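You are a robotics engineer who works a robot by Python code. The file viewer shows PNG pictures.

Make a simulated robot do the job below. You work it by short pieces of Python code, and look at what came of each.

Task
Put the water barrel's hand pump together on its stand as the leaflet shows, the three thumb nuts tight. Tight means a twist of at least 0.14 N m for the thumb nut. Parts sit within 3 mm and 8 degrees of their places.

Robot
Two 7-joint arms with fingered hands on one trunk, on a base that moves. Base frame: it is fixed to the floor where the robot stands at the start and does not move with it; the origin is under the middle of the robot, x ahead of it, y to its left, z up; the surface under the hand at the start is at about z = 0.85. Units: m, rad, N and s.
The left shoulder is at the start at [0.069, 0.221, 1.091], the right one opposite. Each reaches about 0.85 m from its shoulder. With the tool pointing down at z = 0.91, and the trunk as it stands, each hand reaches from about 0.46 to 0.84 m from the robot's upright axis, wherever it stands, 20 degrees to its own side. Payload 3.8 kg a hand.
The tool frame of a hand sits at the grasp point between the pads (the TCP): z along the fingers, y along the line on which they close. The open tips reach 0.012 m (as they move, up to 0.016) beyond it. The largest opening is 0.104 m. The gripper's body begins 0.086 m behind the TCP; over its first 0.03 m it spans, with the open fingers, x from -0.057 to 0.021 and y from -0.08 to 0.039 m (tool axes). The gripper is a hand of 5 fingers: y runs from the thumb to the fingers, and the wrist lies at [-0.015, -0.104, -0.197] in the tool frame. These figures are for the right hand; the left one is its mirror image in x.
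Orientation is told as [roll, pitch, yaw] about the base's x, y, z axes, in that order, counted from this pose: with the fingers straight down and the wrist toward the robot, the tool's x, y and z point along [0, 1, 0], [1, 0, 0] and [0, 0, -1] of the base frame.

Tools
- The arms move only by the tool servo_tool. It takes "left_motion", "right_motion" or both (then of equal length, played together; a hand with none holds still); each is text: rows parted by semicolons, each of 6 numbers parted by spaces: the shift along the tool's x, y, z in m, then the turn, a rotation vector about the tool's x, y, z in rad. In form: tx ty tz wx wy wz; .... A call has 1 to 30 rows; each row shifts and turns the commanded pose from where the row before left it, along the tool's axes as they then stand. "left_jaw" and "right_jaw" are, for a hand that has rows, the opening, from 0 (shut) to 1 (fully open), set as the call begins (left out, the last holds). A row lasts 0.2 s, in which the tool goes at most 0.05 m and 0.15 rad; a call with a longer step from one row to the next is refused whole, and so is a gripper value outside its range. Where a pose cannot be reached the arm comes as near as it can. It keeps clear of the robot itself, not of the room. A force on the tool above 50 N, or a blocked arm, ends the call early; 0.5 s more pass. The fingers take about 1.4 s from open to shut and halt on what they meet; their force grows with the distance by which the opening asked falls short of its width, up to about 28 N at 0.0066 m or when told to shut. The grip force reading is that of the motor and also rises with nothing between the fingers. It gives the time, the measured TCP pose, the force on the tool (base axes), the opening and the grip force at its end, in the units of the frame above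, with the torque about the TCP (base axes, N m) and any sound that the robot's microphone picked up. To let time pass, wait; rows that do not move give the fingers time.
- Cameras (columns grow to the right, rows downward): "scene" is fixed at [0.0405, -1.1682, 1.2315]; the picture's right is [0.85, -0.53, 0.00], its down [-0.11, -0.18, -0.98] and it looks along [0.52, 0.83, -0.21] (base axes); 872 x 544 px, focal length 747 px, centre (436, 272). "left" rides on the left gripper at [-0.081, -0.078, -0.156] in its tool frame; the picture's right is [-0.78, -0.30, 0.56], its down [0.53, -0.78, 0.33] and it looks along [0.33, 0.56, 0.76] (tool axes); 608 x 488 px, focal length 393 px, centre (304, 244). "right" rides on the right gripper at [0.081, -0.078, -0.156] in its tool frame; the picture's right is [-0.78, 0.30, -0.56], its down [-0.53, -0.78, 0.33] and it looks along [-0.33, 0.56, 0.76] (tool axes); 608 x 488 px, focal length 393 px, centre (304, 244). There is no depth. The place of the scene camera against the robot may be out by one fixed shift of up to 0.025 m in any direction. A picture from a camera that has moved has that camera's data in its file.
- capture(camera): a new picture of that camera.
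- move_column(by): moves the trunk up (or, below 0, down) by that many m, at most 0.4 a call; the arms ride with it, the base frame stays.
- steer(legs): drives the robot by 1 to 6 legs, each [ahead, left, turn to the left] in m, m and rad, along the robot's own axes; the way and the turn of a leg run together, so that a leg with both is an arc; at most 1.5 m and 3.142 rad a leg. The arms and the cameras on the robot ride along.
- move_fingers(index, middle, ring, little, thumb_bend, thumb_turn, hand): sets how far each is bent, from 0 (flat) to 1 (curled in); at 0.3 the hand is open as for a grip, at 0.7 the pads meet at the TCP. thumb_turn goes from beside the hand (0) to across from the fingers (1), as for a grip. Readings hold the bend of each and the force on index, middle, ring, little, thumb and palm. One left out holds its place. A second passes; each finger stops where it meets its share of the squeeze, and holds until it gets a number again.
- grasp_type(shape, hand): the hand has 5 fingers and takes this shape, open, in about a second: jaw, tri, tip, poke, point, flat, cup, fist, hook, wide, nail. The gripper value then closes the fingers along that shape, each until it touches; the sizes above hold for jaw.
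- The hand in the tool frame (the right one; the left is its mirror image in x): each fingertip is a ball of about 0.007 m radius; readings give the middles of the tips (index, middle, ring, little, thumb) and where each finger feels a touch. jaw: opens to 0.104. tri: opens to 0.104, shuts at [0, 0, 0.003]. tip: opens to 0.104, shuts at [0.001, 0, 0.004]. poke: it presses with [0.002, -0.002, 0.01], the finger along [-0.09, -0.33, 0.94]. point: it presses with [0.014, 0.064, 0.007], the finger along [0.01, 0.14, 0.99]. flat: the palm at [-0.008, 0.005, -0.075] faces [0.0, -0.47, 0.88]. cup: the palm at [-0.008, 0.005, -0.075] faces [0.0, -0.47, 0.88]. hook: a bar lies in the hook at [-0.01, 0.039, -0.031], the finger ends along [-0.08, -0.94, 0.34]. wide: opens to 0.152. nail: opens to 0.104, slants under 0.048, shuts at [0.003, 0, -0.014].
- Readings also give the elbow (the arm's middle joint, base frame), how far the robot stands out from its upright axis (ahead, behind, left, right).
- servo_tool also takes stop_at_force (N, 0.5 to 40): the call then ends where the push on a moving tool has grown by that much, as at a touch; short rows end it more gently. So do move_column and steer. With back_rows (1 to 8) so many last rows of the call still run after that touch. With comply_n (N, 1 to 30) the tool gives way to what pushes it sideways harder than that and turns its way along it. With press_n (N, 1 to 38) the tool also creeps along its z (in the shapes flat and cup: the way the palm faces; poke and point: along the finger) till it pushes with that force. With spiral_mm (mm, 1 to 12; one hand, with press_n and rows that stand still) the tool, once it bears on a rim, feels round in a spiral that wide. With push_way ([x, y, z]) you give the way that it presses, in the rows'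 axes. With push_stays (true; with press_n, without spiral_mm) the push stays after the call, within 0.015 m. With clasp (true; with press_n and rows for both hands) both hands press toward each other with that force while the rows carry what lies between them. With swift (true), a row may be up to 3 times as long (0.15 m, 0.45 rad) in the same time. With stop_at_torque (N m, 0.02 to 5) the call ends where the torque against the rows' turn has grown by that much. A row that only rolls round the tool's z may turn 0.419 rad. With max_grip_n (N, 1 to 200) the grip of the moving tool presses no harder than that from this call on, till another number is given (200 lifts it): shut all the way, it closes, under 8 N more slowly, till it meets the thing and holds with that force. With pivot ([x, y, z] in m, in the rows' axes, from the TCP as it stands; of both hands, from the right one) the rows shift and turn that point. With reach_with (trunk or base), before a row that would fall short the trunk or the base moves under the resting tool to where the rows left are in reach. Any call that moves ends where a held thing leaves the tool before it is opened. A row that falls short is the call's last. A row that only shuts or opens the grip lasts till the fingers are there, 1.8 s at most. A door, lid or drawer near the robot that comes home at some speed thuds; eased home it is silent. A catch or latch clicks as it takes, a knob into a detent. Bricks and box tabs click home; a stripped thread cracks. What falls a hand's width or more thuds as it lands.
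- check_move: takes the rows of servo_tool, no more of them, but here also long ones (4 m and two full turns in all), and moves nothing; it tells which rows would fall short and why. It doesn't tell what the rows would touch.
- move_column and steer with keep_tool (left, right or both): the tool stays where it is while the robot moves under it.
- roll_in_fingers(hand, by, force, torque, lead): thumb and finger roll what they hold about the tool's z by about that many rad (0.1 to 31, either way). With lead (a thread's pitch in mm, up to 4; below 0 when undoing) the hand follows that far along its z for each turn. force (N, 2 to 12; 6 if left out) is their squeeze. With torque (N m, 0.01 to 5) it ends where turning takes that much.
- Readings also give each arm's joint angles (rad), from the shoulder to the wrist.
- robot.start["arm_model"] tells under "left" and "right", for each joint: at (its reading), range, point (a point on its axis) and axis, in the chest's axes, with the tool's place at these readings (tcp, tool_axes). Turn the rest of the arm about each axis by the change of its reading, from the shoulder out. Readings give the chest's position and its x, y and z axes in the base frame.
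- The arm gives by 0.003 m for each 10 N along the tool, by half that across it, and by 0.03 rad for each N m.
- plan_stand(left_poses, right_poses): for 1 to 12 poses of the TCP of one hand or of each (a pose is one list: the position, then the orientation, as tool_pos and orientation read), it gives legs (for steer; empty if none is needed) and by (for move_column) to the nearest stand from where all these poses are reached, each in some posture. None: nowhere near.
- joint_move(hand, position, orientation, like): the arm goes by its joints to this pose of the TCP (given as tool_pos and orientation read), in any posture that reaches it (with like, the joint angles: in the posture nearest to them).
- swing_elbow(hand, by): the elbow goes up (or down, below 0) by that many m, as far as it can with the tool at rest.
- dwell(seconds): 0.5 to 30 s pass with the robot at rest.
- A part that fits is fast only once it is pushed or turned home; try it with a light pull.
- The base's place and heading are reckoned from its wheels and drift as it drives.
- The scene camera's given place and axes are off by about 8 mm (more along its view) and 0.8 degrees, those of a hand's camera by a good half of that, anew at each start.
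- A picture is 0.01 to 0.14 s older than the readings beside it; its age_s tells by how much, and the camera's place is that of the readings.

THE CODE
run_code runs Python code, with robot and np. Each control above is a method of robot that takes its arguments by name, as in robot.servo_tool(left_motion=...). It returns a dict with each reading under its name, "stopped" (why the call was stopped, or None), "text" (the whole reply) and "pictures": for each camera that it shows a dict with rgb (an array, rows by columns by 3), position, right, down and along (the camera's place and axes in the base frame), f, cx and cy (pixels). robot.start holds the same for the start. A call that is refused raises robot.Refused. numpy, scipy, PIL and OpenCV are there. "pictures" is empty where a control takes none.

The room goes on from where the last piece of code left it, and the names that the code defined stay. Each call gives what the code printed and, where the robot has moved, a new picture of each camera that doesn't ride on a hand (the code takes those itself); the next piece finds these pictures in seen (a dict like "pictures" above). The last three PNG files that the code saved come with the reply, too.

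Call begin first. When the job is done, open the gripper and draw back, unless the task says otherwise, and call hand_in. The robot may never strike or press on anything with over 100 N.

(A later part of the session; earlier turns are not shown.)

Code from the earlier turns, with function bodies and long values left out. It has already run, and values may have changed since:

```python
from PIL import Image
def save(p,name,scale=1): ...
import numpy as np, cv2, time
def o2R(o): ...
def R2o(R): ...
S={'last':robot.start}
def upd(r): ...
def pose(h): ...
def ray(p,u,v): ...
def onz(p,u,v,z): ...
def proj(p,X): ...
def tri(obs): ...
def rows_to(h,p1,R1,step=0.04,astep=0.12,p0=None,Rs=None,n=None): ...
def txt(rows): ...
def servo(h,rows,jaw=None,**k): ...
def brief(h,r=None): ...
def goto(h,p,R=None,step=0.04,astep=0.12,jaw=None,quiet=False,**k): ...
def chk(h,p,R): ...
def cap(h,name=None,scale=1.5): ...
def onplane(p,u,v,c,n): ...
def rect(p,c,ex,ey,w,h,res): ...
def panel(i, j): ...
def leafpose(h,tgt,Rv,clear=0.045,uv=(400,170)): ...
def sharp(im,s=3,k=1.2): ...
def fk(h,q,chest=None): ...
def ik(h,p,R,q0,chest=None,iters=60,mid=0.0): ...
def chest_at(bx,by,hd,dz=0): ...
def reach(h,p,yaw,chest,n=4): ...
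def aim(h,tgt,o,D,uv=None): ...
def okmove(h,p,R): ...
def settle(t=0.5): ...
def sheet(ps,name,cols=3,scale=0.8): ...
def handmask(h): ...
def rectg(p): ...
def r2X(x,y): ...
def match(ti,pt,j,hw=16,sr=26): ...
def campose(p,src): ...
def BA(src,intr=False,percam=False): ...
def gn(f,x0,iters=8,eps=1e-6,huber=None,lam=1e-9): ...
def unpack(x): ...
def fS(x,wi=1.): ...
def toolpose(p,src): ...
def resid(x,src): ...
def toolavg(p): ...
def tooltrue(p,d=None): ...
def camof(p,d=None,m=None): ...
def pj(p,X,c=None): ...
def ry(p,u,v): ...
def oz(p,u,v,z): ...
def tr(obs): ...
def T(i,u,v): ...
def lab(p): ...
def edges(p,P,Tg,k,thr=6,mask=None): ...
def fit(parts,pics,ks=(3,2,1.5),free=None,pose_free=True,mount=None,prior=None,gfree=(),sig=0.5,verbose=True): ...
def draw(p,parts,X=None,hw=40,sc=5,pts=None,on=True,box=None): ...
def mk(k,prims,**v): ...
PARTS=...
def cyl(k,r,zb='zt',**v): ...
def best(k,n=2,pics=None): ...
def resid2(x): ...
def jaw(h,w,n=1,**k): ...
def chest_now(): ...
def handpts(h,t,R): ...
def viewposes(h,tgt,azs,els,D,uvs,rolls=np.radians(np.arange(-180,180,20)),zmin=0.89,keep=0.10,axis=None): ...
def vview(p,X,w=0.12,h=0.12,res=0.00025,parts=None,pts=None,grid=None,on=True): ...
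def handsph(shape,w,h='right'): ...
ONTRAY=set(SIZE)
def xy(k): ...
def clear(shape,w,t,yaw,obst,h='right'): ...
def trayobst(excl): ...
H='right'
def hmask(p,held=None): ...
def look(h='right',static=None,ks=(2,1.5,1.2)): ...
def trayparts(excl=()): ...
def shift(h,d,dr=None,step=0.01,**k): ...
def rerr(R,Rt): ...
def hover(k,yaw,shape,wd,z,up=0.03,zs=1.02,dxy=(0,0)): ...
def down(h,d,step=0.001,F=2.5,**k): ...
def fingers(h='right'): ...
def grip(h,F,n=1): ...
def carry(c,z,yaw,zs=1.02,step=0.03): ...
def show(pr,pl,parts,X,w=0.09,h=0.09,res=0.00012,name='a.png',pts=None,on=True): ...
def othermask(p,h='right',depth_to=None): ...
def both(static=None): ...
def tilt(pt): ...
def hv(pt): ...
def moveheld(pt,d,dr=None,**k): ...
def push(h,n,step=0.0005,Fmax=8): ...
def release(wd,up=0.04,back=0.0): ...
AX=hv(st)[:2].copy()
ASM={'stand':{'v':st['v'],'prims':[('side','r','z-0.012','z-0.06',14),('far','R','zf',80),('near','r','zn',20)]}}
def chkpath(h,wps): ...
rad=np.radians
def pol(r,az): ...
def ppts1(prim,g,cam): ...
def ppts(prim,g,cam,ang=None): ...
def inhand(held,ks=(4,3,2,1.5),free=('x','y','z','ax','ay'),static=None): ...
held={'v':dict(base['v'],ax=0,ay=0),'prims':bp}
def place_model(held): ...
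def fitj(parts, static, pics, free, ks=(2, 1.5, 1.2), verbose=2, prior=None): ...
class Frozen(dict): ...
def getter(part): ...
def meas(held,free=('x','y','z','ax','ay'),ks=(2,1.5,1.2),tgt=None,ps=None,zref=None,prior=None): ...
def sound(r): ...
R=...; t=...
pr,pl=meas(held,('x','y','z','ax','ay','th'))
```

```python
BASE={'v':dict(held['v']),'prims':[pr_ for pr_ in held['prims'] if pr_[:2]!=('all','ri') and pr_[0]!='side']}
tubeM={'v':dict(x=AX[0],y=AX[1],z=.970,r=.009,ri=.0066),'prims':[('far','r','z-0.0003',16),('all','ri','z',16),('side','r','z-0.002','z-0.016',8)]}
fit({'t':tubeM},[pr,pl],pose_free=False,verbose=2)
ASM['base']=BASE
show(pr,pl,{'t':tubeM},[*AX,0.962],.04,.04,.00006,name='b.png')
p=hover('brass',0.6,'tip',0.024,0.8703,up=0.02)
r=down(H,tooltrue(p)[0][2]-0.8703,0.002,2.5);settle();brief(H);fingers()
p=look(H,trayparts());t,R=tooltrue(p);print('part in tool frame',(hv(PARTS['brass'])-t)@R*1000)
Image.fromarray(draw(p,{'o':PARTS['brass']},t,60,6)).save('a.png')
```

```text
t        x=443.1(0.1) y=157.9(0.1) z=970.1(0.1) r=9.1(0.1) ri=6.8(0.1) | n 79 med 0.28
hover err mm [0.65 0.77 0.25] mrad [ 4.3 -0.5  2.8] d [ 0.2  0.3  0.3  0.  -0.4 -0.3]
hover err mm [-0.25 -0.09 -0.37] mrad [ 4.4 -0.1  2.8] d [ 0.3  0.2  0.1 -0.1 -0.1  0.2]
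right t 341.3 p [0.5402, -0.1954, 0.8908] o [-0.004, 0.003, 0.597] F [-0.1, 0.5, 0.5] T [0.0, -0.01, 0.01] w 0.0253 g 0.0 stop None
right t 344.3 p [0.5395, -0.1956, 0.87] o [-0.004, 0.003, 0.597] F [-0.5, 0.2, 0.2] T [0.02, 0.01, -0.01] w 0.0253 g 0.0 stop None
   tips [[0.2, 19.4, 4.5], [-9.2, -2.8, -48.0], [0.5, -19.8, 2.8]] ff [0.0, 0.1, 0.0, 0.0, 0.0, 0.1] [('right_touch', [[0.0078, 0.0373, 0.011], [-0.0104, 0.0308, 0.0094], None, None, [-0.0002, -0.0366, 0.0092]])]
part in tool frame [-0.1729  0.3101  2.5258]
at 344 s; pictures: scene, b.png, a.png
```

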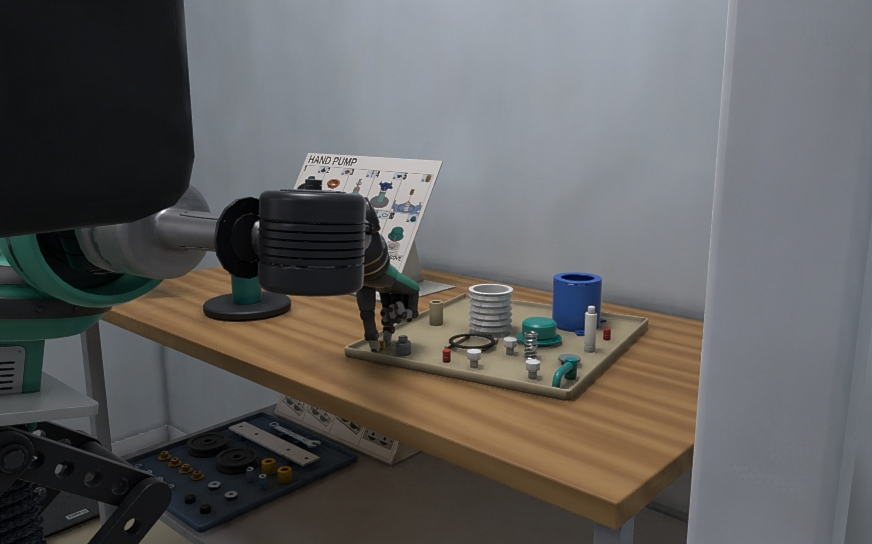

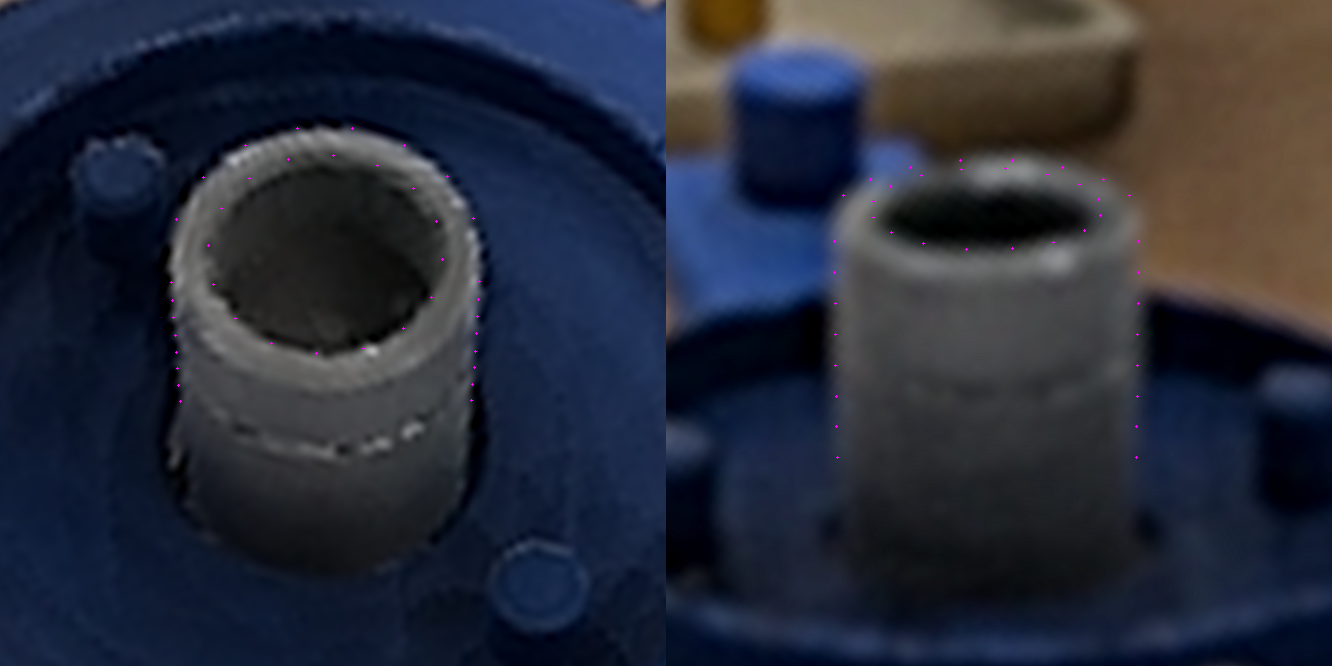

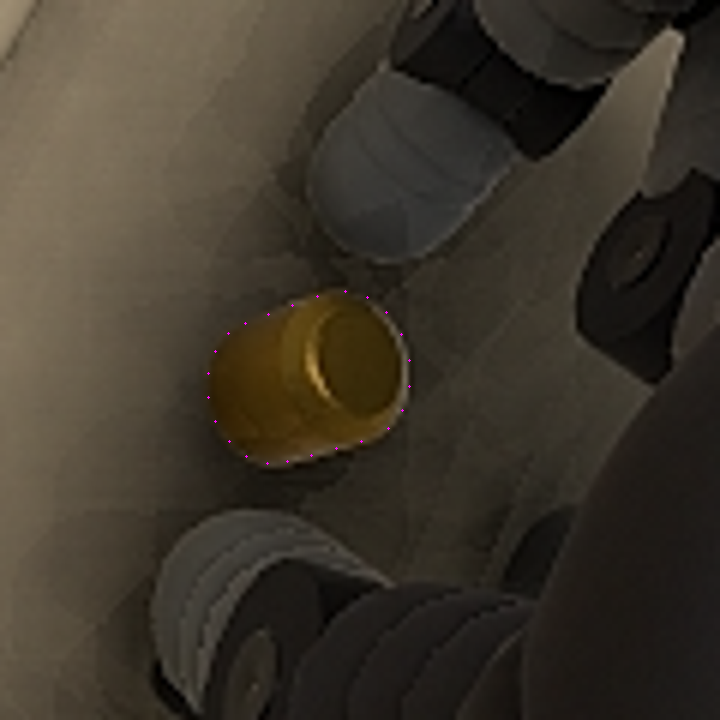

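```python
shift(H,[0,0,-0.0007]);grip(H,5)
r=down(H,-0.012,0.002,None);settle(1.0);fingers()
t,R=pose(H)
held={'v':dict(x=t[0],y=t[1],z=t[2]-0.0015,ax=0,ay=0,r=.0059,L=.012,r2=.0042,h2=.002),'prims':[('far','r','z',16),('side','r','z-0.001','z-L',6),('near','r','z-L',16)]}
ONTRAY.discard('brass')
p=look(H,trayparts());Image.fromarray(draw(p,{'o':held},t,60,6)).save('a.png')
Image.fromarray(draw(cap('scene'),None,t,30,10)).save('b.png')
```

```text
right t 346.6 p [0.5405, -0.1949, 0.8689] o [-0.004, 0.003, 0.597] F [0.4, -0.4, -0.7] T [0.0, -0.03, 0.01] w 0.0079 g 4.8 stop None
   tips [[0.9, 9.9, 3.4], [-9.1, -2.8, -54.4], [0.7, -11.5, 2.0]] ff [4.6, 0.0, 0.0, 0.0, 4.7, 0.0] [('right_touch', [[0.001, 0.0059, 0.0045], None, None, None, [0.0009, -0.0061, 0.0028]])]
   tips [[0.9, 9.9, 3.4], [-8.8, -3.5, -57.1], [0.7, -11.5, 2.0]] ff [4.6, 0.0, 0.0, 0.0, 4.6, 0.0] [('right_touch', [[0.0009, 0.006, 0.0051], None, None, None, [0.0013, -0.0061, 0.003]])]
at 349 s; pictures: scene, a.png, b.png
```

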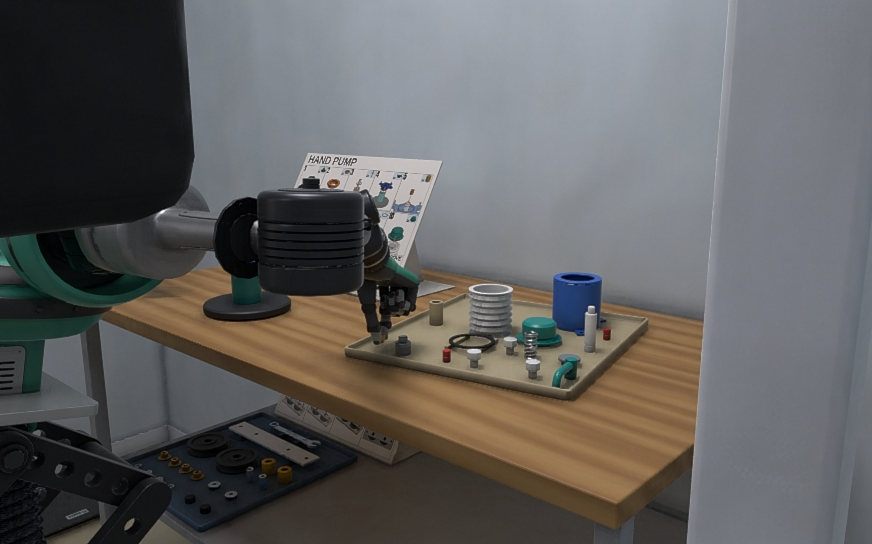

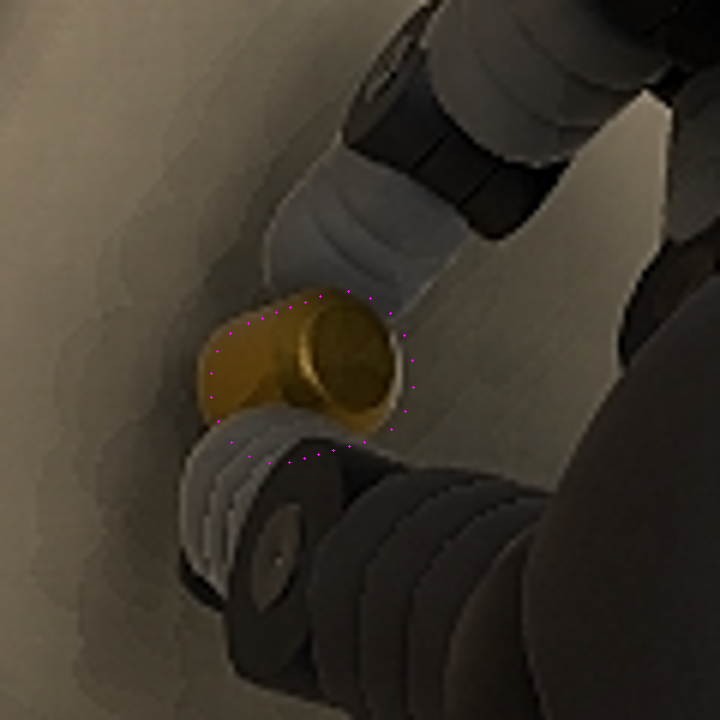

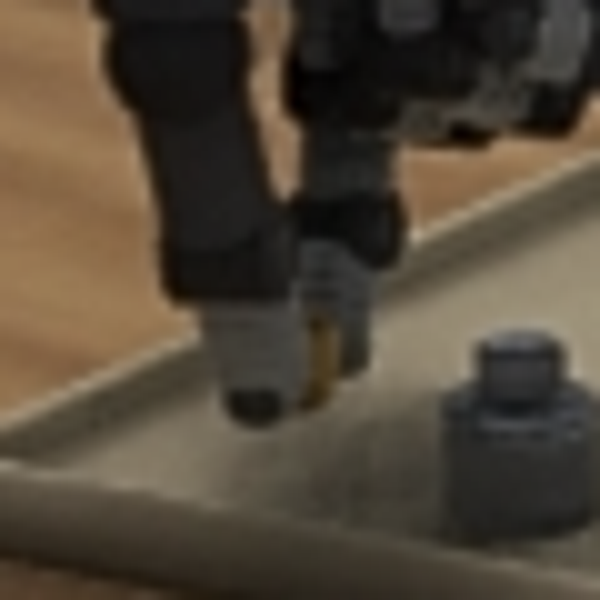

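```python
def hmask(p,held=None):
    h=p['cam'];m=np.full((488,608),255,np.uint8)
    poly=np.array([[0,280],[110,190],[175,165],[225,172],[250,300],[275,375],[255,435],[180,400],[120,488],[0,488]])
    if h=='right': poly=poly*[-1,1]+[608,0]
    cv2.fillPoly(m,[poly.astype(np.int32)],0)
    sh=S['last'][h+'_shape']
    if sh in('tip','tri','jaw'):
        sp=handsph(sh,S['last'][h+'_width']+0.002,h);t,R=tooltrue(p);W=t+sp[:,:3]@R.T;uv=pj(p,W);d=(W-camof(p)[0])@camof(p)[1][:,2]
        for s_,q,dd in zip(sp,uv,d):
            if s_[2]<-0.1 or (s_[1]>0 and s_[2]>-0.012): continue
            cv2.circle(m,(int(q[0]),int(q[1])),int((s_[3]+0.001)*393/dd*1.05),0,-1)
    else: m=handmask(h)
    return m
def othermask(p,h='right',depth_to=None):
    sh=S['last'][h+'_shape'];m=p['mask']
    if sh not in('tip','tri','jaw'): return
    sp=handsph(sh,S['last'][h+'_width']+0.002,h);t,R=pose(h);W=t+sp[:,:3]@R.T;uv=pj(p,W);C_,Rc=camof(p);d=(W-C_)@Rc[:,2]
    lim=np.linalg.norm((t-C_)[:2])+0.003
    for q,r_,dd,ww in zip(uv,sp[:,3],d,W):
        if dd>0.03 and np.linalg.norm((ww-C_)[:2])<lim: cv2.circle(m,(int(q[0]),int(q[1])),int((r_+0.0005)*393/dd*1.05),0,-1)
TC=hv(tubeM)[:2].copy()
held['loc']=np.array([0.0008,0,0.001])
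carry(TC,0.990,0.35,zs=1.02);fingers();place_model(held)
pr,pl=meas(held,tgt=TC,ks=(3,2,1.5),zref=-0.012)
show(pr,pl,{'h':held,'t':tubeM},[*AX,0.975],.05,.05,.00007)
```

```text
right t 357.6 p [0.4434, 0.1604, 0.9894] o [0.002, 0.001, 0.351] F [0.6, 0.0, 0.0] T [0.01, -0.01, -0.02] w 0.0083 g 4.9 stop None
   tips [[0.9, 9.9, 3.4], [-8.8, -3.5, -57.1], [0.1, -12.1, 3.4]] ff [4.4, 0.1, 0.1, 0.0, 4.3, 0.0] [('right_touch', [[0.0005, 0.0062, 0.0038], None, None, None, [0.0005, -0.0058, 0.0031]])]
h x=443.0(0.3) y=160.3(0.2) z=988.4(0.2) ax=0.8(1.3) ay=-0.6(1.8) | n 33 med 0.31
   tilt deg [ 0.97 -0.68] off mm [0.05 2.65] in hand [ 0.8 -0.9  1.5] d [0.6 0.1 0.4] [-0.4  0.5 -0.2]
at 358 s; pictures: scene, a.png
```

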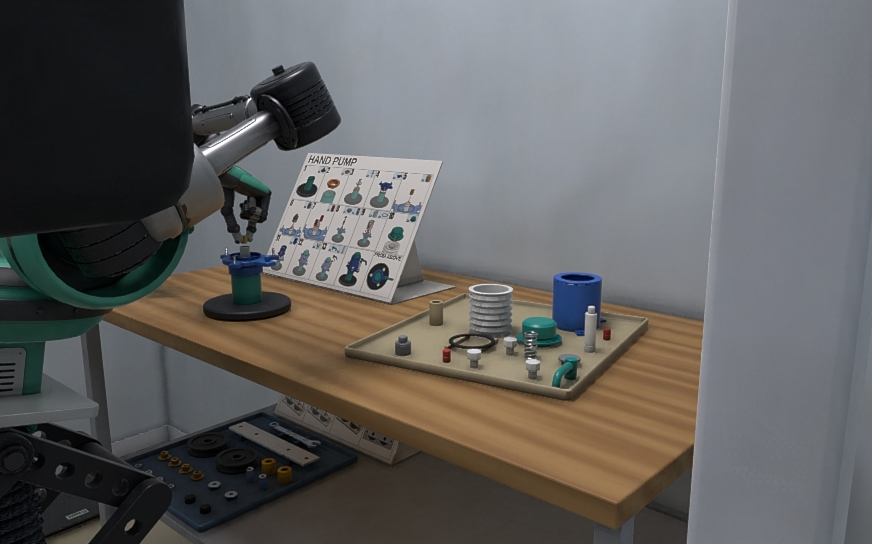

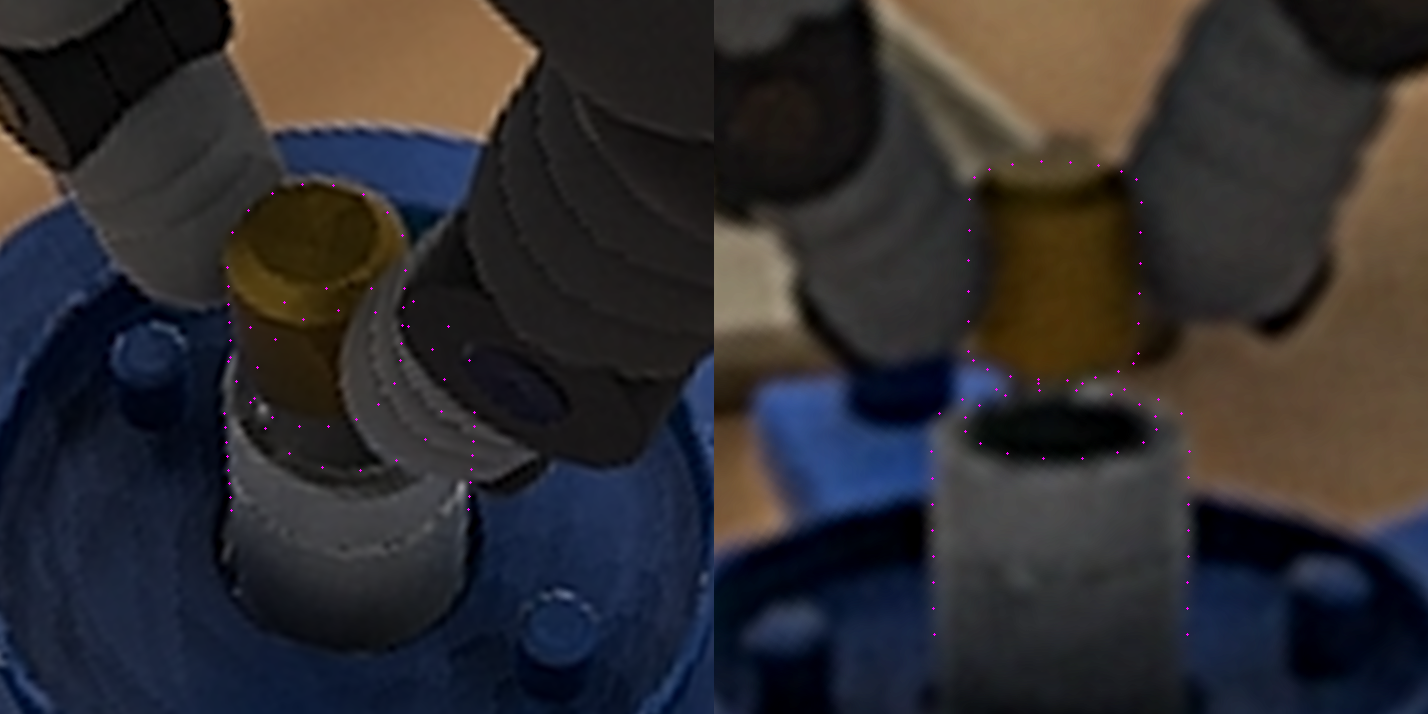

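```python
def align(held,tgt,zref=None,tol=0.0003,free=('x','y','z','ax','ay'),dz=0,prior=None,n=4,level=0):
    for it in range(n):
        moveheld(held,[*(-held['off']),dz if it==0 else 0],(-tilt(held)*level if level and it==0 else None),step=0.003)
        pr,pl=meas(held,free,tgt=tgt,zref=zref,prior=prior,ks=(2.5,2,1.5))
        if np.linalg.norm(held['off'])<tol: break
    return pr,pl
PT0={('h','ax'):(0,0.0015),('h','ay'):(0,0.0015)}
pr,pl=align(held,TC,-0.012,dz=-0.003,prior=PT0)
show(pr,pl,{'h':held,'t':tubeM},[*AX,0.975],.05,.05,.00007)
```

```text
h x=443.5(0.2) y=158.9(0.2) z=985.0(0.2) ax=-0.2(1.0) ay=-0.1(1.1) | n 33 med 0.36
   tilt deg [-0.22 -0.09] off mm [0.4  0.96] in hand [ 1.3 -0.7  1.8] d [-0.1  0.1  0.4] [-0.3  0.4 -0.2]
h x=443.3(0.2) y=157.5(0.2) z=984.9(0.2) ax=-0.2(1.0) ay=-0.5(1.1) | n 36 med 0.42
   tilt deg [-0.24 -0.54] off mm [ 0.33 -0.44] in hand [ 0.9 -0.3  2.4] d [ 0.3 -0.2 -0.2] [-0.5  0.3 -0.1]
h x=443.1(0.2) y=157.4(0.2) z=984.9(0.2) ax=-0.4(1.0) ay=-0.5(1.1) | n 40 med 0.45
   tilt deg [-0.47 -0.53] off mm [ 0.08 -0.59] in hand [ 0.9 -0.5  2.3] d [ 0.4 -0.2 -0.3] [-0.3  0.3 -0.1]
h x=441.5(0.2) y=157.8(0.2) z=984.7(0.2) ax=0.2(1.0) ay=-0.5(1.2) | n 40 med 0.52
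   tilt deg [ 0.25 -0.56] off mm [-1.51 -0.05] in hand [ 0.9 -1.6  1.6] d [-0.1  0.2  0.6] [-0.3  0.3 -0.1]
at 362 s; pictures: scene, a.png
```

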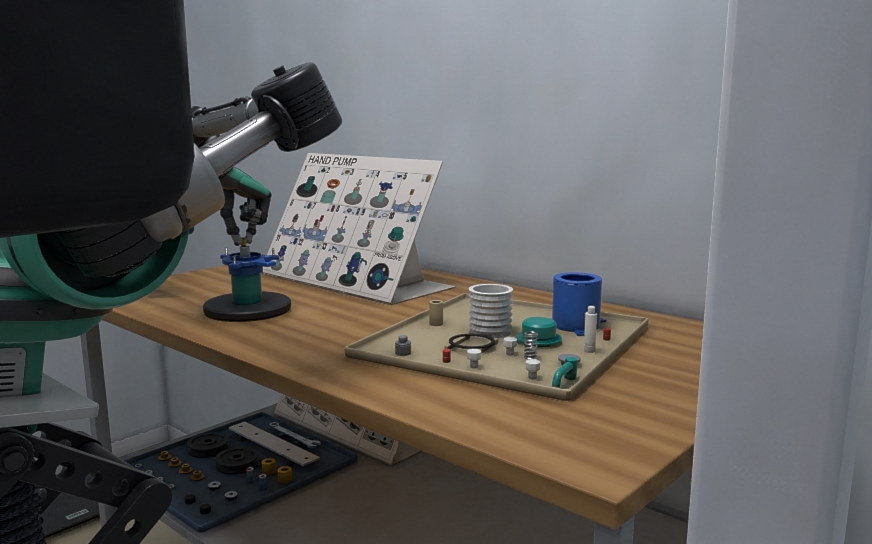

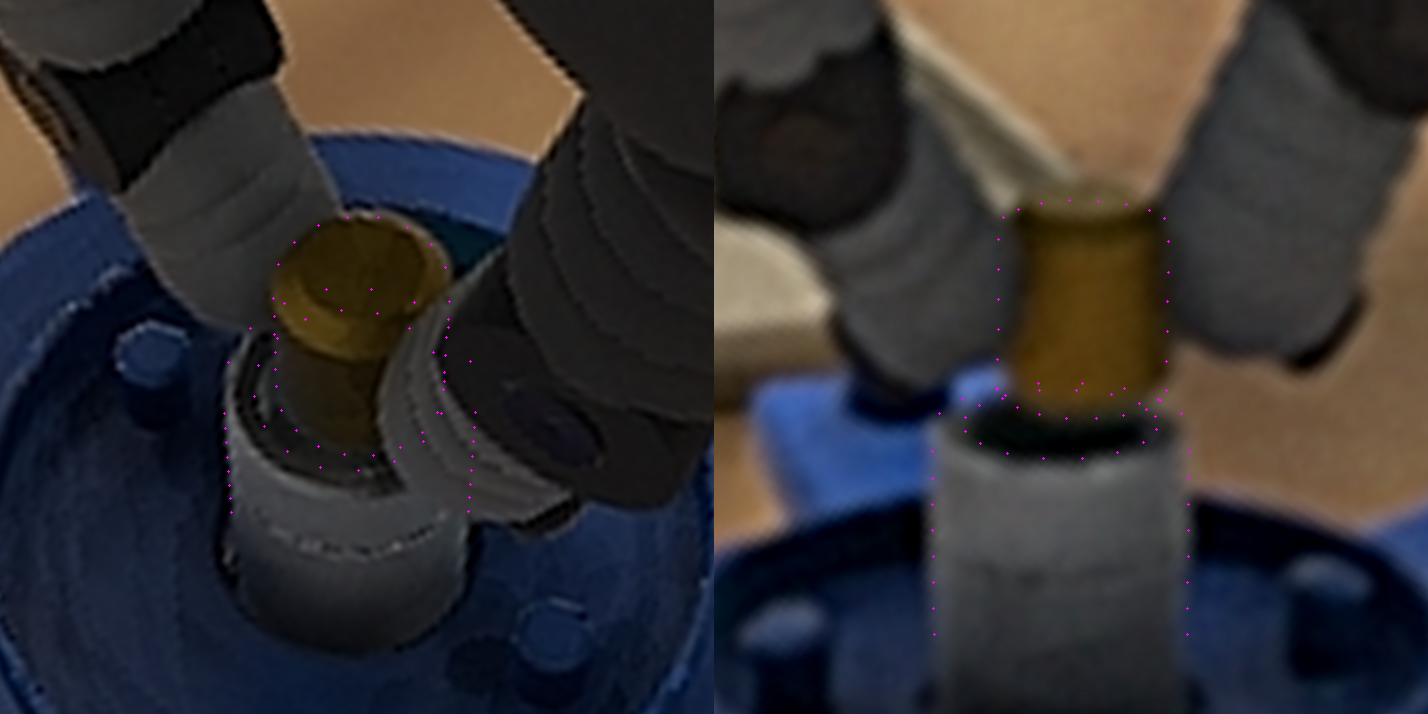

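```python
held['prims']=[('far','r','z',16),('all','r2','z+h2',14),('side','r','z-0.001','z-L',6),('near','r','z-L',16)]
for i in range(5):
    settle(0.7);pr,pl=meas(held,('x','y','z'),tgt=TC,zref=-0.012,ks=(2.5,2,1.5));print('   ',tooltrue(pr)[0],S['last']['right_tool_pos']);fingers()
show(pr,pl,{'h':held,'t':tubeM},[*AX,0.975],.05,.05,.00007)
```

```text
h x=441.8(0.1) y=157.7(0.1) z=984.9(0.1) | n 59 med 0.47
   tilt deg [ 0.25 -0.56] off mm [-1.19 -0.12] in hand [ 0.8 -1.3  1.6] d [-0.1  0.2  0.7] [-0.5  0.3 -0. ]
    [0.4433 0.1574 0.9865] [0.4432, 0.1576, 0.9857]
   tips [[0.3, 8.9, 4.0], [-8.8, -3.5, -57.1], [1.4, -14.0, 2.9]] ff [4.6, 0.0, 0.0, 0.0, 4.6, 0.1] [('right_touch', [[0.0011, 0.0045, 0.0035], None, None, None, [0.0013, -0.0072, 0.0036]])]
h x=441.9(0.1) y=157.7(0.1) z=984.8(0.1) | n 61 med 0.42
   tilt deg [ 0.25 -0.56] off mm [-1.06 -0.13] in hand [ 0.7 -1.2  1.7] d [-0.1  0.2  0.6] [-0.5  0.3  0. ]
    [0.4433 0.1574 0.9865] [0.4432, 0.1576, 0.9858]
   tips [[0.3, 8.9, 4.0], [-8.8, -3.5, -57.1], [1.4, -14.0, 2.9]] ff [4.5, 0.0, 0.0, 0.0, 4.6, 0.0] [('right_touch', [[0.0009, 0.0049, 0.0037], None, None, None, [0.0012, -0.0068, 0.0031]])]
h x=441.8(0.1) y=157.7(0.1) z=984.8(0.1) | n 59 med 0.33
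   tilt deg [ 0.25 -0.56] off mm [-1.17 -0.13] in hand [ 0.8 -1.3  1.7] d [-0.   0.2  0.7] [-0.5  0.3  0. ]
    [0.4433 0.1574 0.9864] [0.4431, 0.1576, 0.9857]
   tips [[0.3, 8.9, 4.0], [-8.8, -3.5, -57.1], [1.4, -14.0, 2.9]] ff [4.6, 0.1, 0.1, 0.0, 4.6, 0.0] [('right_touch', [[0.0008, 0.0053, 0.0051], None, None, None, [0.0015, -0.0075, 0.0023]])]
h x=441.8(0.1) y=157.7(0.1) z=984.8(0.1) | n 60 med 0.34
   tilt deg [ 0.25 -0.56] off mm [-1.21 -0.12] in hand [ 0.8 -1.3  1.6] d [-0.1  0.2  0.7] [-0.5  0.3  0. ]
    [0.4433 0.1574 0.9864] [0.4432, 0.1576, 0.9857]
   tips [[0.3, 8.9, 4.0], [-8.8, -3.5, -57.1], [1.4, -14.0, 2.9]] ff [4.7, 0.0, 0.0, 0.1, 4.6, 0.0] [('right_touch', [[0.0009, 0.0047, 0.0041], None, None, None, [0.0008, -0.0073, 0.0025]])]
h x=441.8(0.1) y=157.7(0.1) z=984.8(0.1) | n 61 med 0.41
   tilt deg [ 0.25 -0.56] off mm [-1.2  -0.14] in hand [ 0.8 -1.3  1.6] d [-0.1  0.2  0.7] [-0.4  0.3 -0.1]
    [0.4433 0.1574 0.9865] [0.4432, 0.1576, 0.9857]
   tips [[0.3, 8.9, 4.0], [-8.8, -3.5, -57.1], [1.4, -14.0, 2.9]] ff [4.6, 0.0, 0.0, 0.0, 4.6, 0.0] [('right_touch', [[0.0011, 0.0052, 0.0044], None, None, None, [0.001, -0.007, 0.0032]])]
at 365 s; pictures: scene, a.png
```

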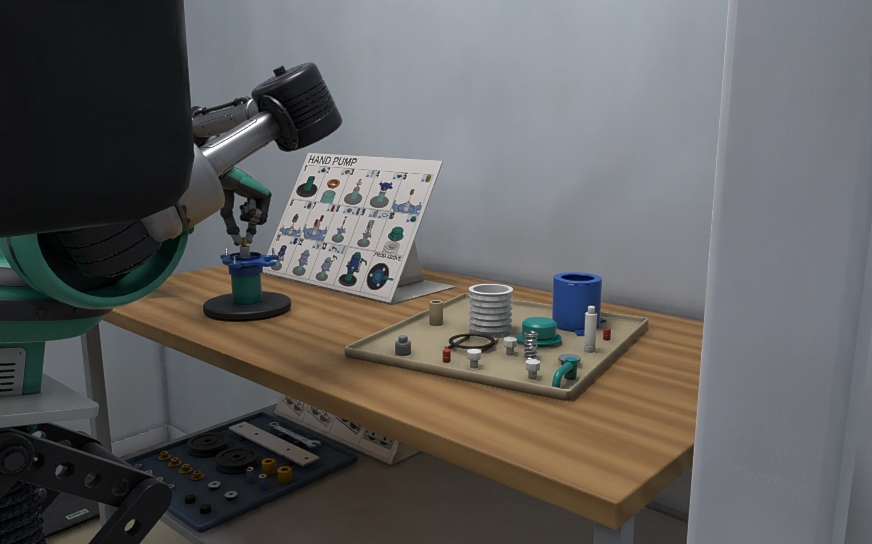

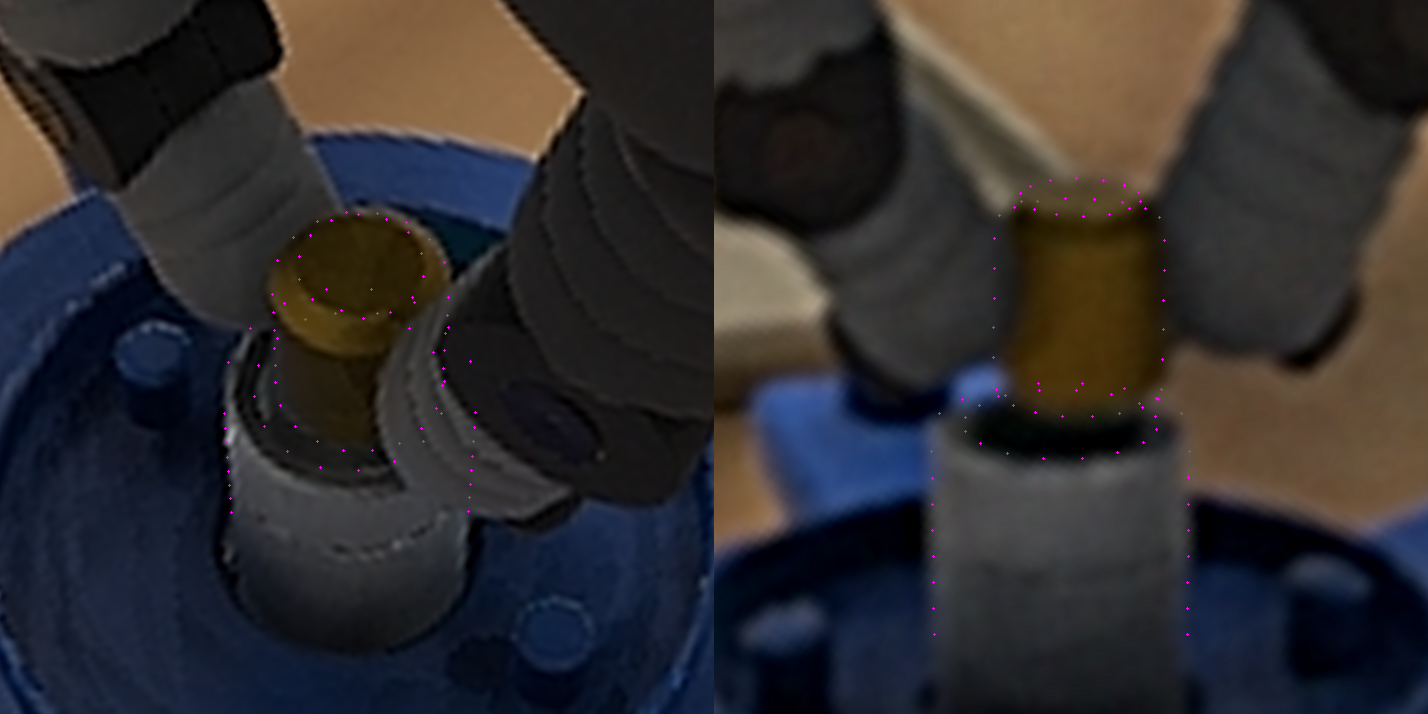

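```python
moveheld(held,[0.0016,0.0003,-0.001])
pr,pl=meas(held,('x','y','z'),tgt=TC,zref=-0.012,ks=(2.5,2,1.5));fingers()
show(pr,pl,{'h':held,'t':tubeM},[*AX,0.975],.05,.05,.00007)
```

```text
h x=443.5(0.1) y=158.1(0.1) z=984.1(0.1) | n 65 med 0.27
   tilt deg [ 0.25 -0.56] off mm [0.49 0.28] in hand [ 0.8 -1.3  1.5] d [-0.9 -0.1  0.5] [-0.4  0.4 -0. ]
   tips [[1.8, 9.7, 3.9], [-8.8, -3.5, -57.1], [0.0, -13.6, 2.4]] ff [4.9, 0.1, 0.1, 0.0, 5.0, 0.0] [('right_touch', [[0.0017, 0.0037, 0.0045], None, None, None, [0.001, -0.0076, 0.0032]])]
at 366 s; pictures: scene, a.png
```

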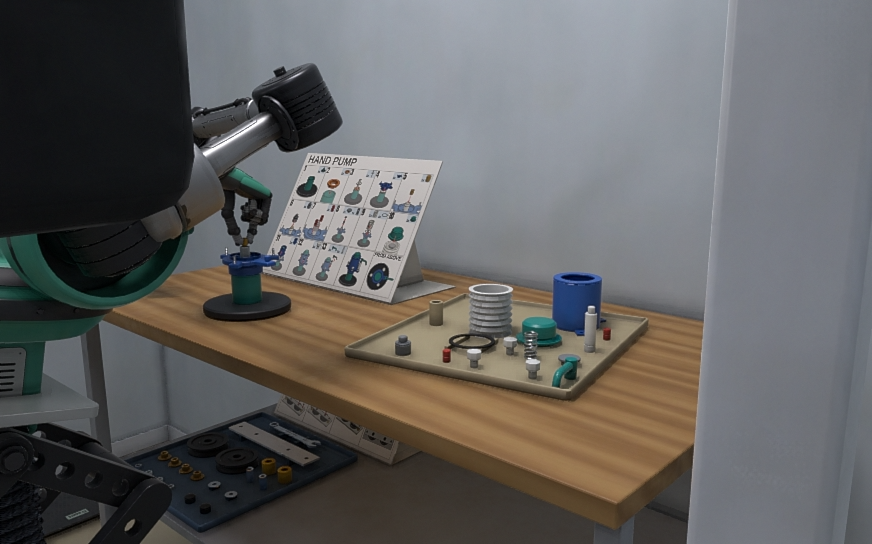

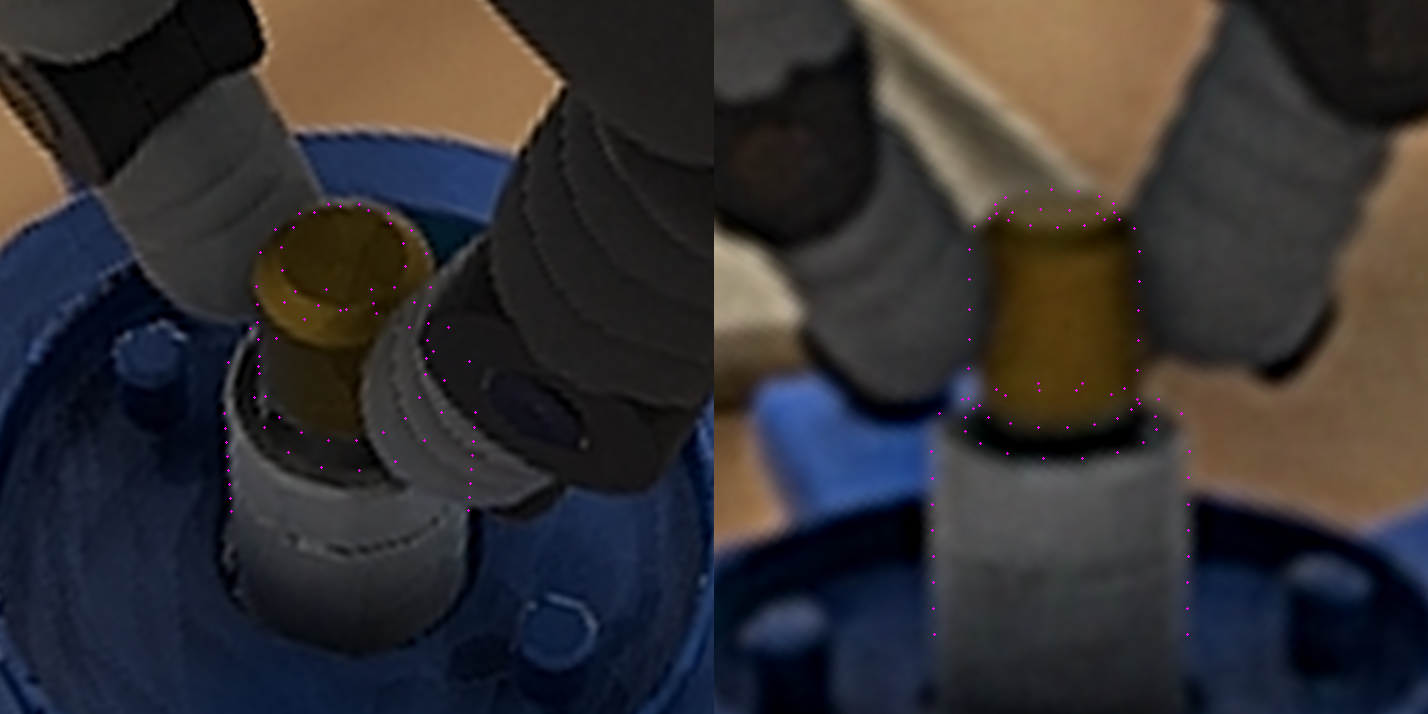

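```python
z0=pose(H)[0][2]
r=down(H,0.009,0.0005,2);settle();brief(H);fingers();held['v']['z']-=z0-pose(H)[0][2];print(z0-pose(H)[0][2])
held['prims']=[('far','r','z',16),('all','r2','z+h2',14),('side','r','z-0.001','z-0.006',4)]
pr,pl=meas(held,('x','y','z'),tgt=TC,zref=-0.012,ks=(2.5,2,1.5))
show(pr,pl,{'h':held},[*AX,0.972],.05,.05,.00007)
```

```text
right t 371.0 p [0.4451, 0.158, 0.9784] o [0.002, 0.001, 0.351] F [0.7, -0.1, 2.1] T [0.01, 0.01, 0.0] w 0.0093 g 4.9 stop None
   tips [[1.8, 9.7, 3.9], [-8.8, -3.5, -57.1], [0.0, -13.6, 2.4]] ff [4.9, 0.0, 0.0, 0.1, 5.7, 0.0] [('right_touch', [[0.0003, 0.0047, 0.004], None, None, None, [0.0001, -0.008, 0.0037]])]
0.005699999999999927
h x=444.1(0.1) y=158.2(0.1) z=977.3(0.2) | n 49 med 0.33
   tilt deg [ 0.25 -0.56] off mm [1.1  0.39] in hand [ 0.4 -0.8  1.6] d [-0.6  0.4  0.6] [-0.3  0.5 -0.1]
at 371 s; pictures: scene, a.png
```

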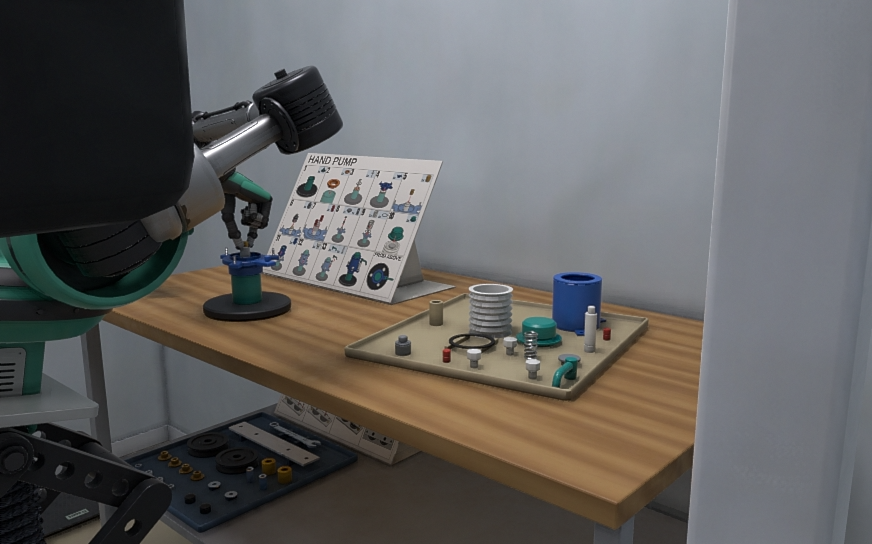

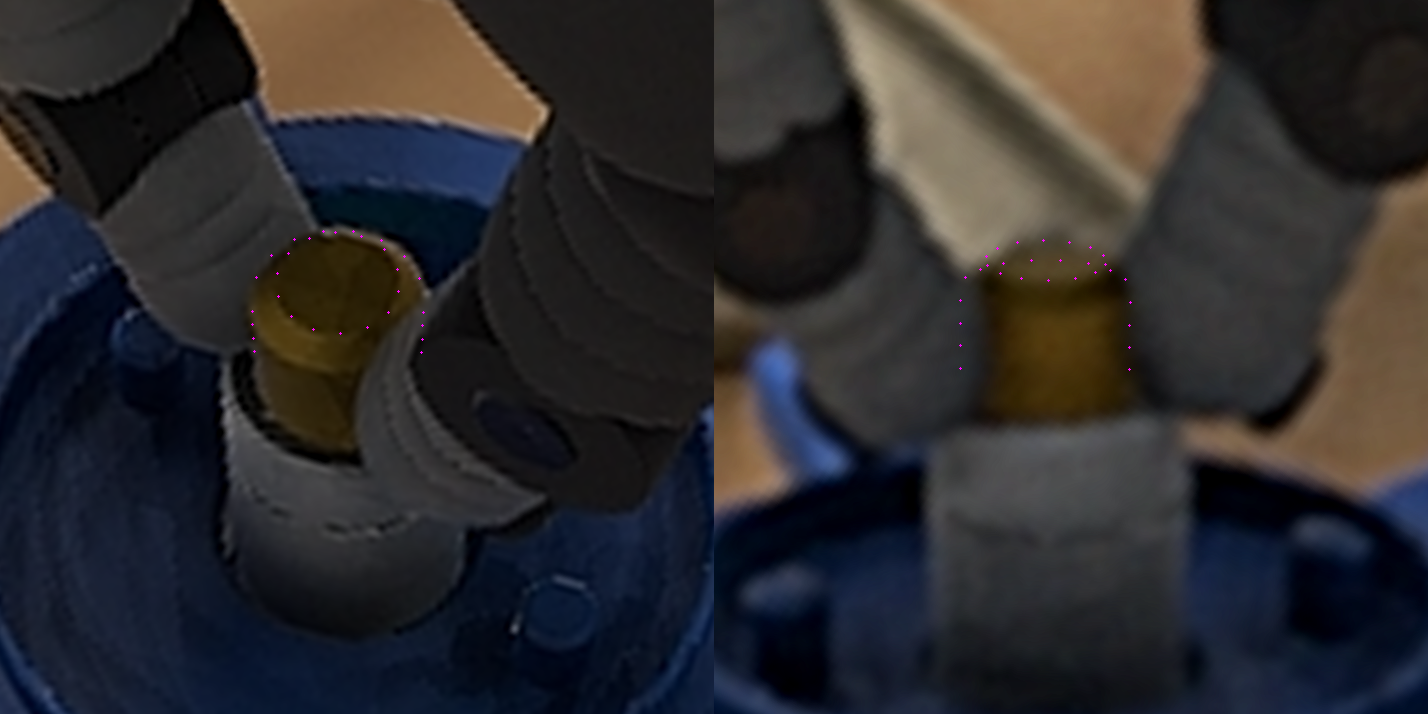

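```python
release(0.024,0.03,0.0006)
held['v']['z']=0.974
pr,pl=meas(held,('x','y','z'),tgt=TC,ks=(3,2,1.5))
show(pr,pl,{'h':held},[*AX,0.968],.05,.05,.00007)
```

```text
tips [[-0.4, 18.9, 3.4], [-9.0, -3.8, -47.0], [-0.3, -19.7, 3.1]] ff [0.0, 0.0, 0.1, 0.0, 0.0, 0.1] [('right_touch', [[0.0011, 0.0049, 0.0042], None, None, None, [0.0005, -0.0067, 0.0032]])]
right t 376.0 p [0.4453, 0.1591, 1.0097] o [0.002, 0.001, 0.351] F [-0.5, 0.4, 0.7] T [0.0, 0.0, -0.01] w 0.0239 g 0.1 stop None
h x=444.5(0.2) y=157.7(0.1) z=973.7(0.2) | n 46 med 0.50
   tilt deg [ 0.25 -0.56] off mm [ 1.35 -0.21] in hand [-0.8 -0.6 35.6] d [-0.   0.   0.4] [-0.5  0.4 -0.1]
at 376 s; pictures: scene, a.png
```

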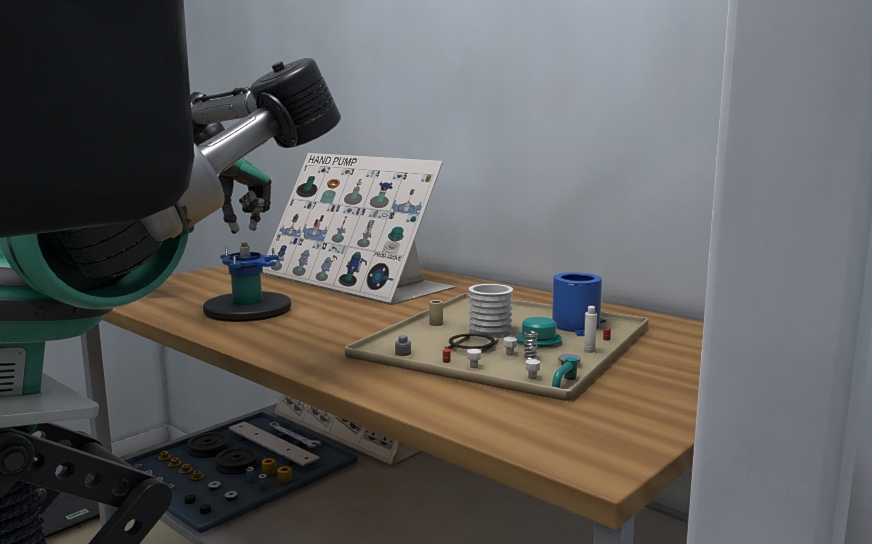

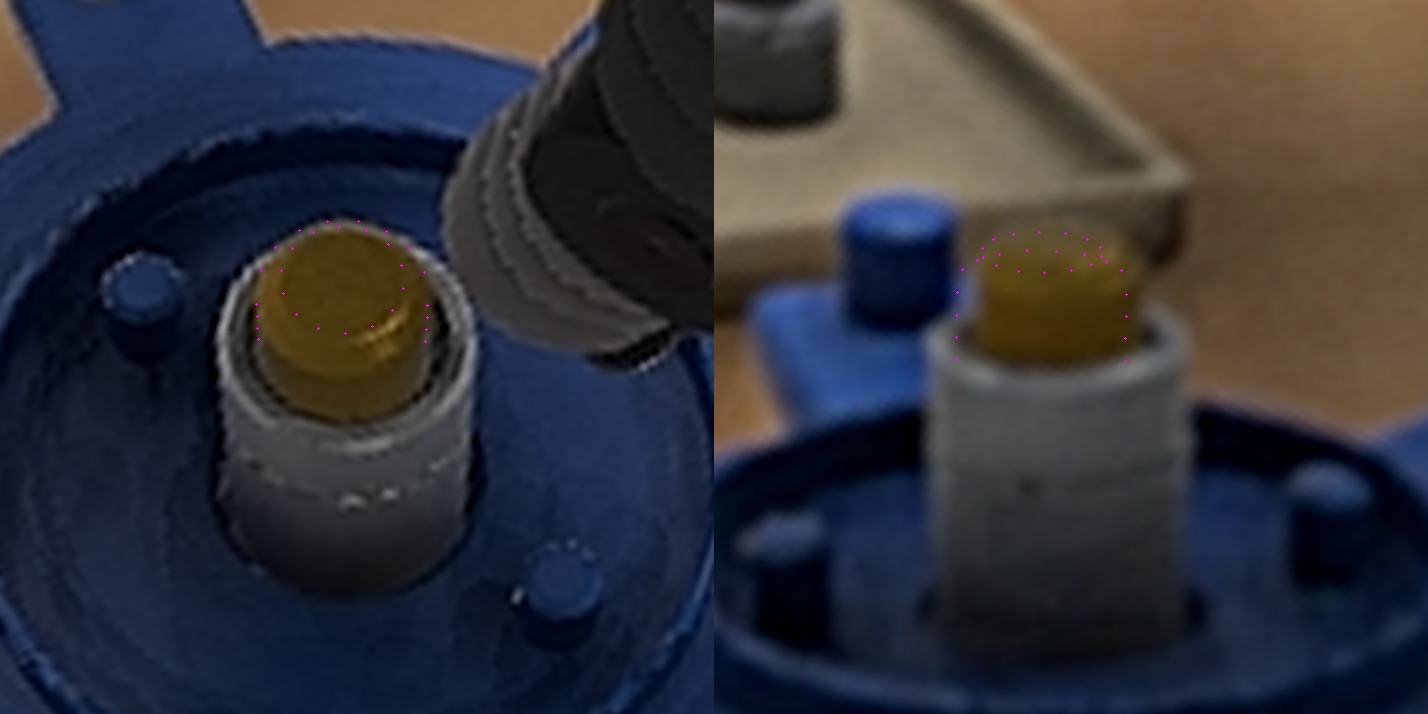

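```python
def pick(k,yaw,shape,wd,z,F,F2=None,up=0.02,zs=1.02,lift=0.012,dxy=(0,0)):
    p=hover(k,yaw,shape,wd,z,up=up,zs=zs,dxy=dxy)
    r=down(H,tooltrue(p)[0][2]-z,0.002,2.5);settle()
    if r['stopped']: brief(H);fingers();return False
    for it in range(2):
        p=look(H,trayparts());t,R=tooltrue(p);e=np.array([*(xy(k)+dxy),z])-t;print('at grasp err',(e*1000).round(2))
        if np.abs(e).max()<0.0007 or it==1: break
        shift(H,e);settle()
    grip(H,F)
    if F2: settle(0.5);grip(H,F2)
    ONTRAY.discard(k)
    if lift: r=down(H,-lift,0.002,None);settle(0.8);fingers()
    return True
print(clear('tri',0.038,[*xy('grey'),.8733],0.4,trayobst(['grey'])))
ok=pick('grey',0.4,'tri',0.038,0.873,5)
t,R=pose(H)
held={'v':dict(x=t[0],y=t[1],z=t[2]-0.0005,ax=0,ay=0,r=.0124,L=.0168,r2=.0064,h2=.0076),'prims':[('far','r','z',20),('all','r2','z+h2',16),('side','r','z-0.001','z-L',8),('near','r','z-L',20)]}
p=inhand(held,free=('x','y','z'),static=trayparts());Image.fromarray(draw(p,{'o':held},t,60,6)).save('a.png')
```

```text
(np.float64(0.038692030084684435), 'oring')
hover err mm [-2.09 -0.06 -3.25] mrad [ 1.  -1.5  1. ] d [-0.1  0.2  0.3  0.8  0.9 -0.1]
hover err mm [ 0.59 -0.13  0.32] mrad [ 0.7 -0.8 -7.3] d [ 0.2 -0.5 -0.   0.4  1.2 -0.7]
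hover err mm [ 0.52 -0.26 -0.49] mrad [ 0.7 -1.1  1.2] d [ 0.7  0.   0.3  0.2  0.2 -0.2]
right t 384.9 p [0.5579, -0.2298, 0.8925] o [-0.001, 0.001, 0.4] F [-0.2, 0.1, -0.5] T [0.0, 0.01, 0.03] w 0.039 g 0.1 stop None
at grasp err [0.05 0.24 0.38]
right t 389.9 p [0.5583, -0.2302, 0.872] o [-0.001, 0.001, 0.4] F [0.4, 0.7, 0.2] T [0.0, -0.02, 0.0] w 0.0178 g 4.6 stop None
   tips [[8.8, 15.9, 4.7], [-9.8, 13.7, 4.6], [1.0, -18.3, 3.0]] ff [1.6, 2.0, 0.0, 0.1, 3.3, 0.1] [('right_touch', [[0.0048, 0.0108, 0.0039], [-0.0061, 0.0087, 0.0041], None, None, [0.0014, -0.0124, 0.0022]])]
   tips [[8.5, 14.8, 4.2], [-9.8, 13.7, 4.6], [1.0, -18.3, 3.0]] ff [1.5, 2.0, 0.0, 0.0, 3.3, 0.1] [('right_touch', [[0.0049, 0.0109, 0.0031], [-0.0057, 0.0087, 0.0036], None, None, [0.0017, -0.0113, 0.0019]])]
in hand mm [ 1.4 -1.9 -2.2] tilt [0. 0.] th 0.0
at 392 s; pictures: scene, a.png
```

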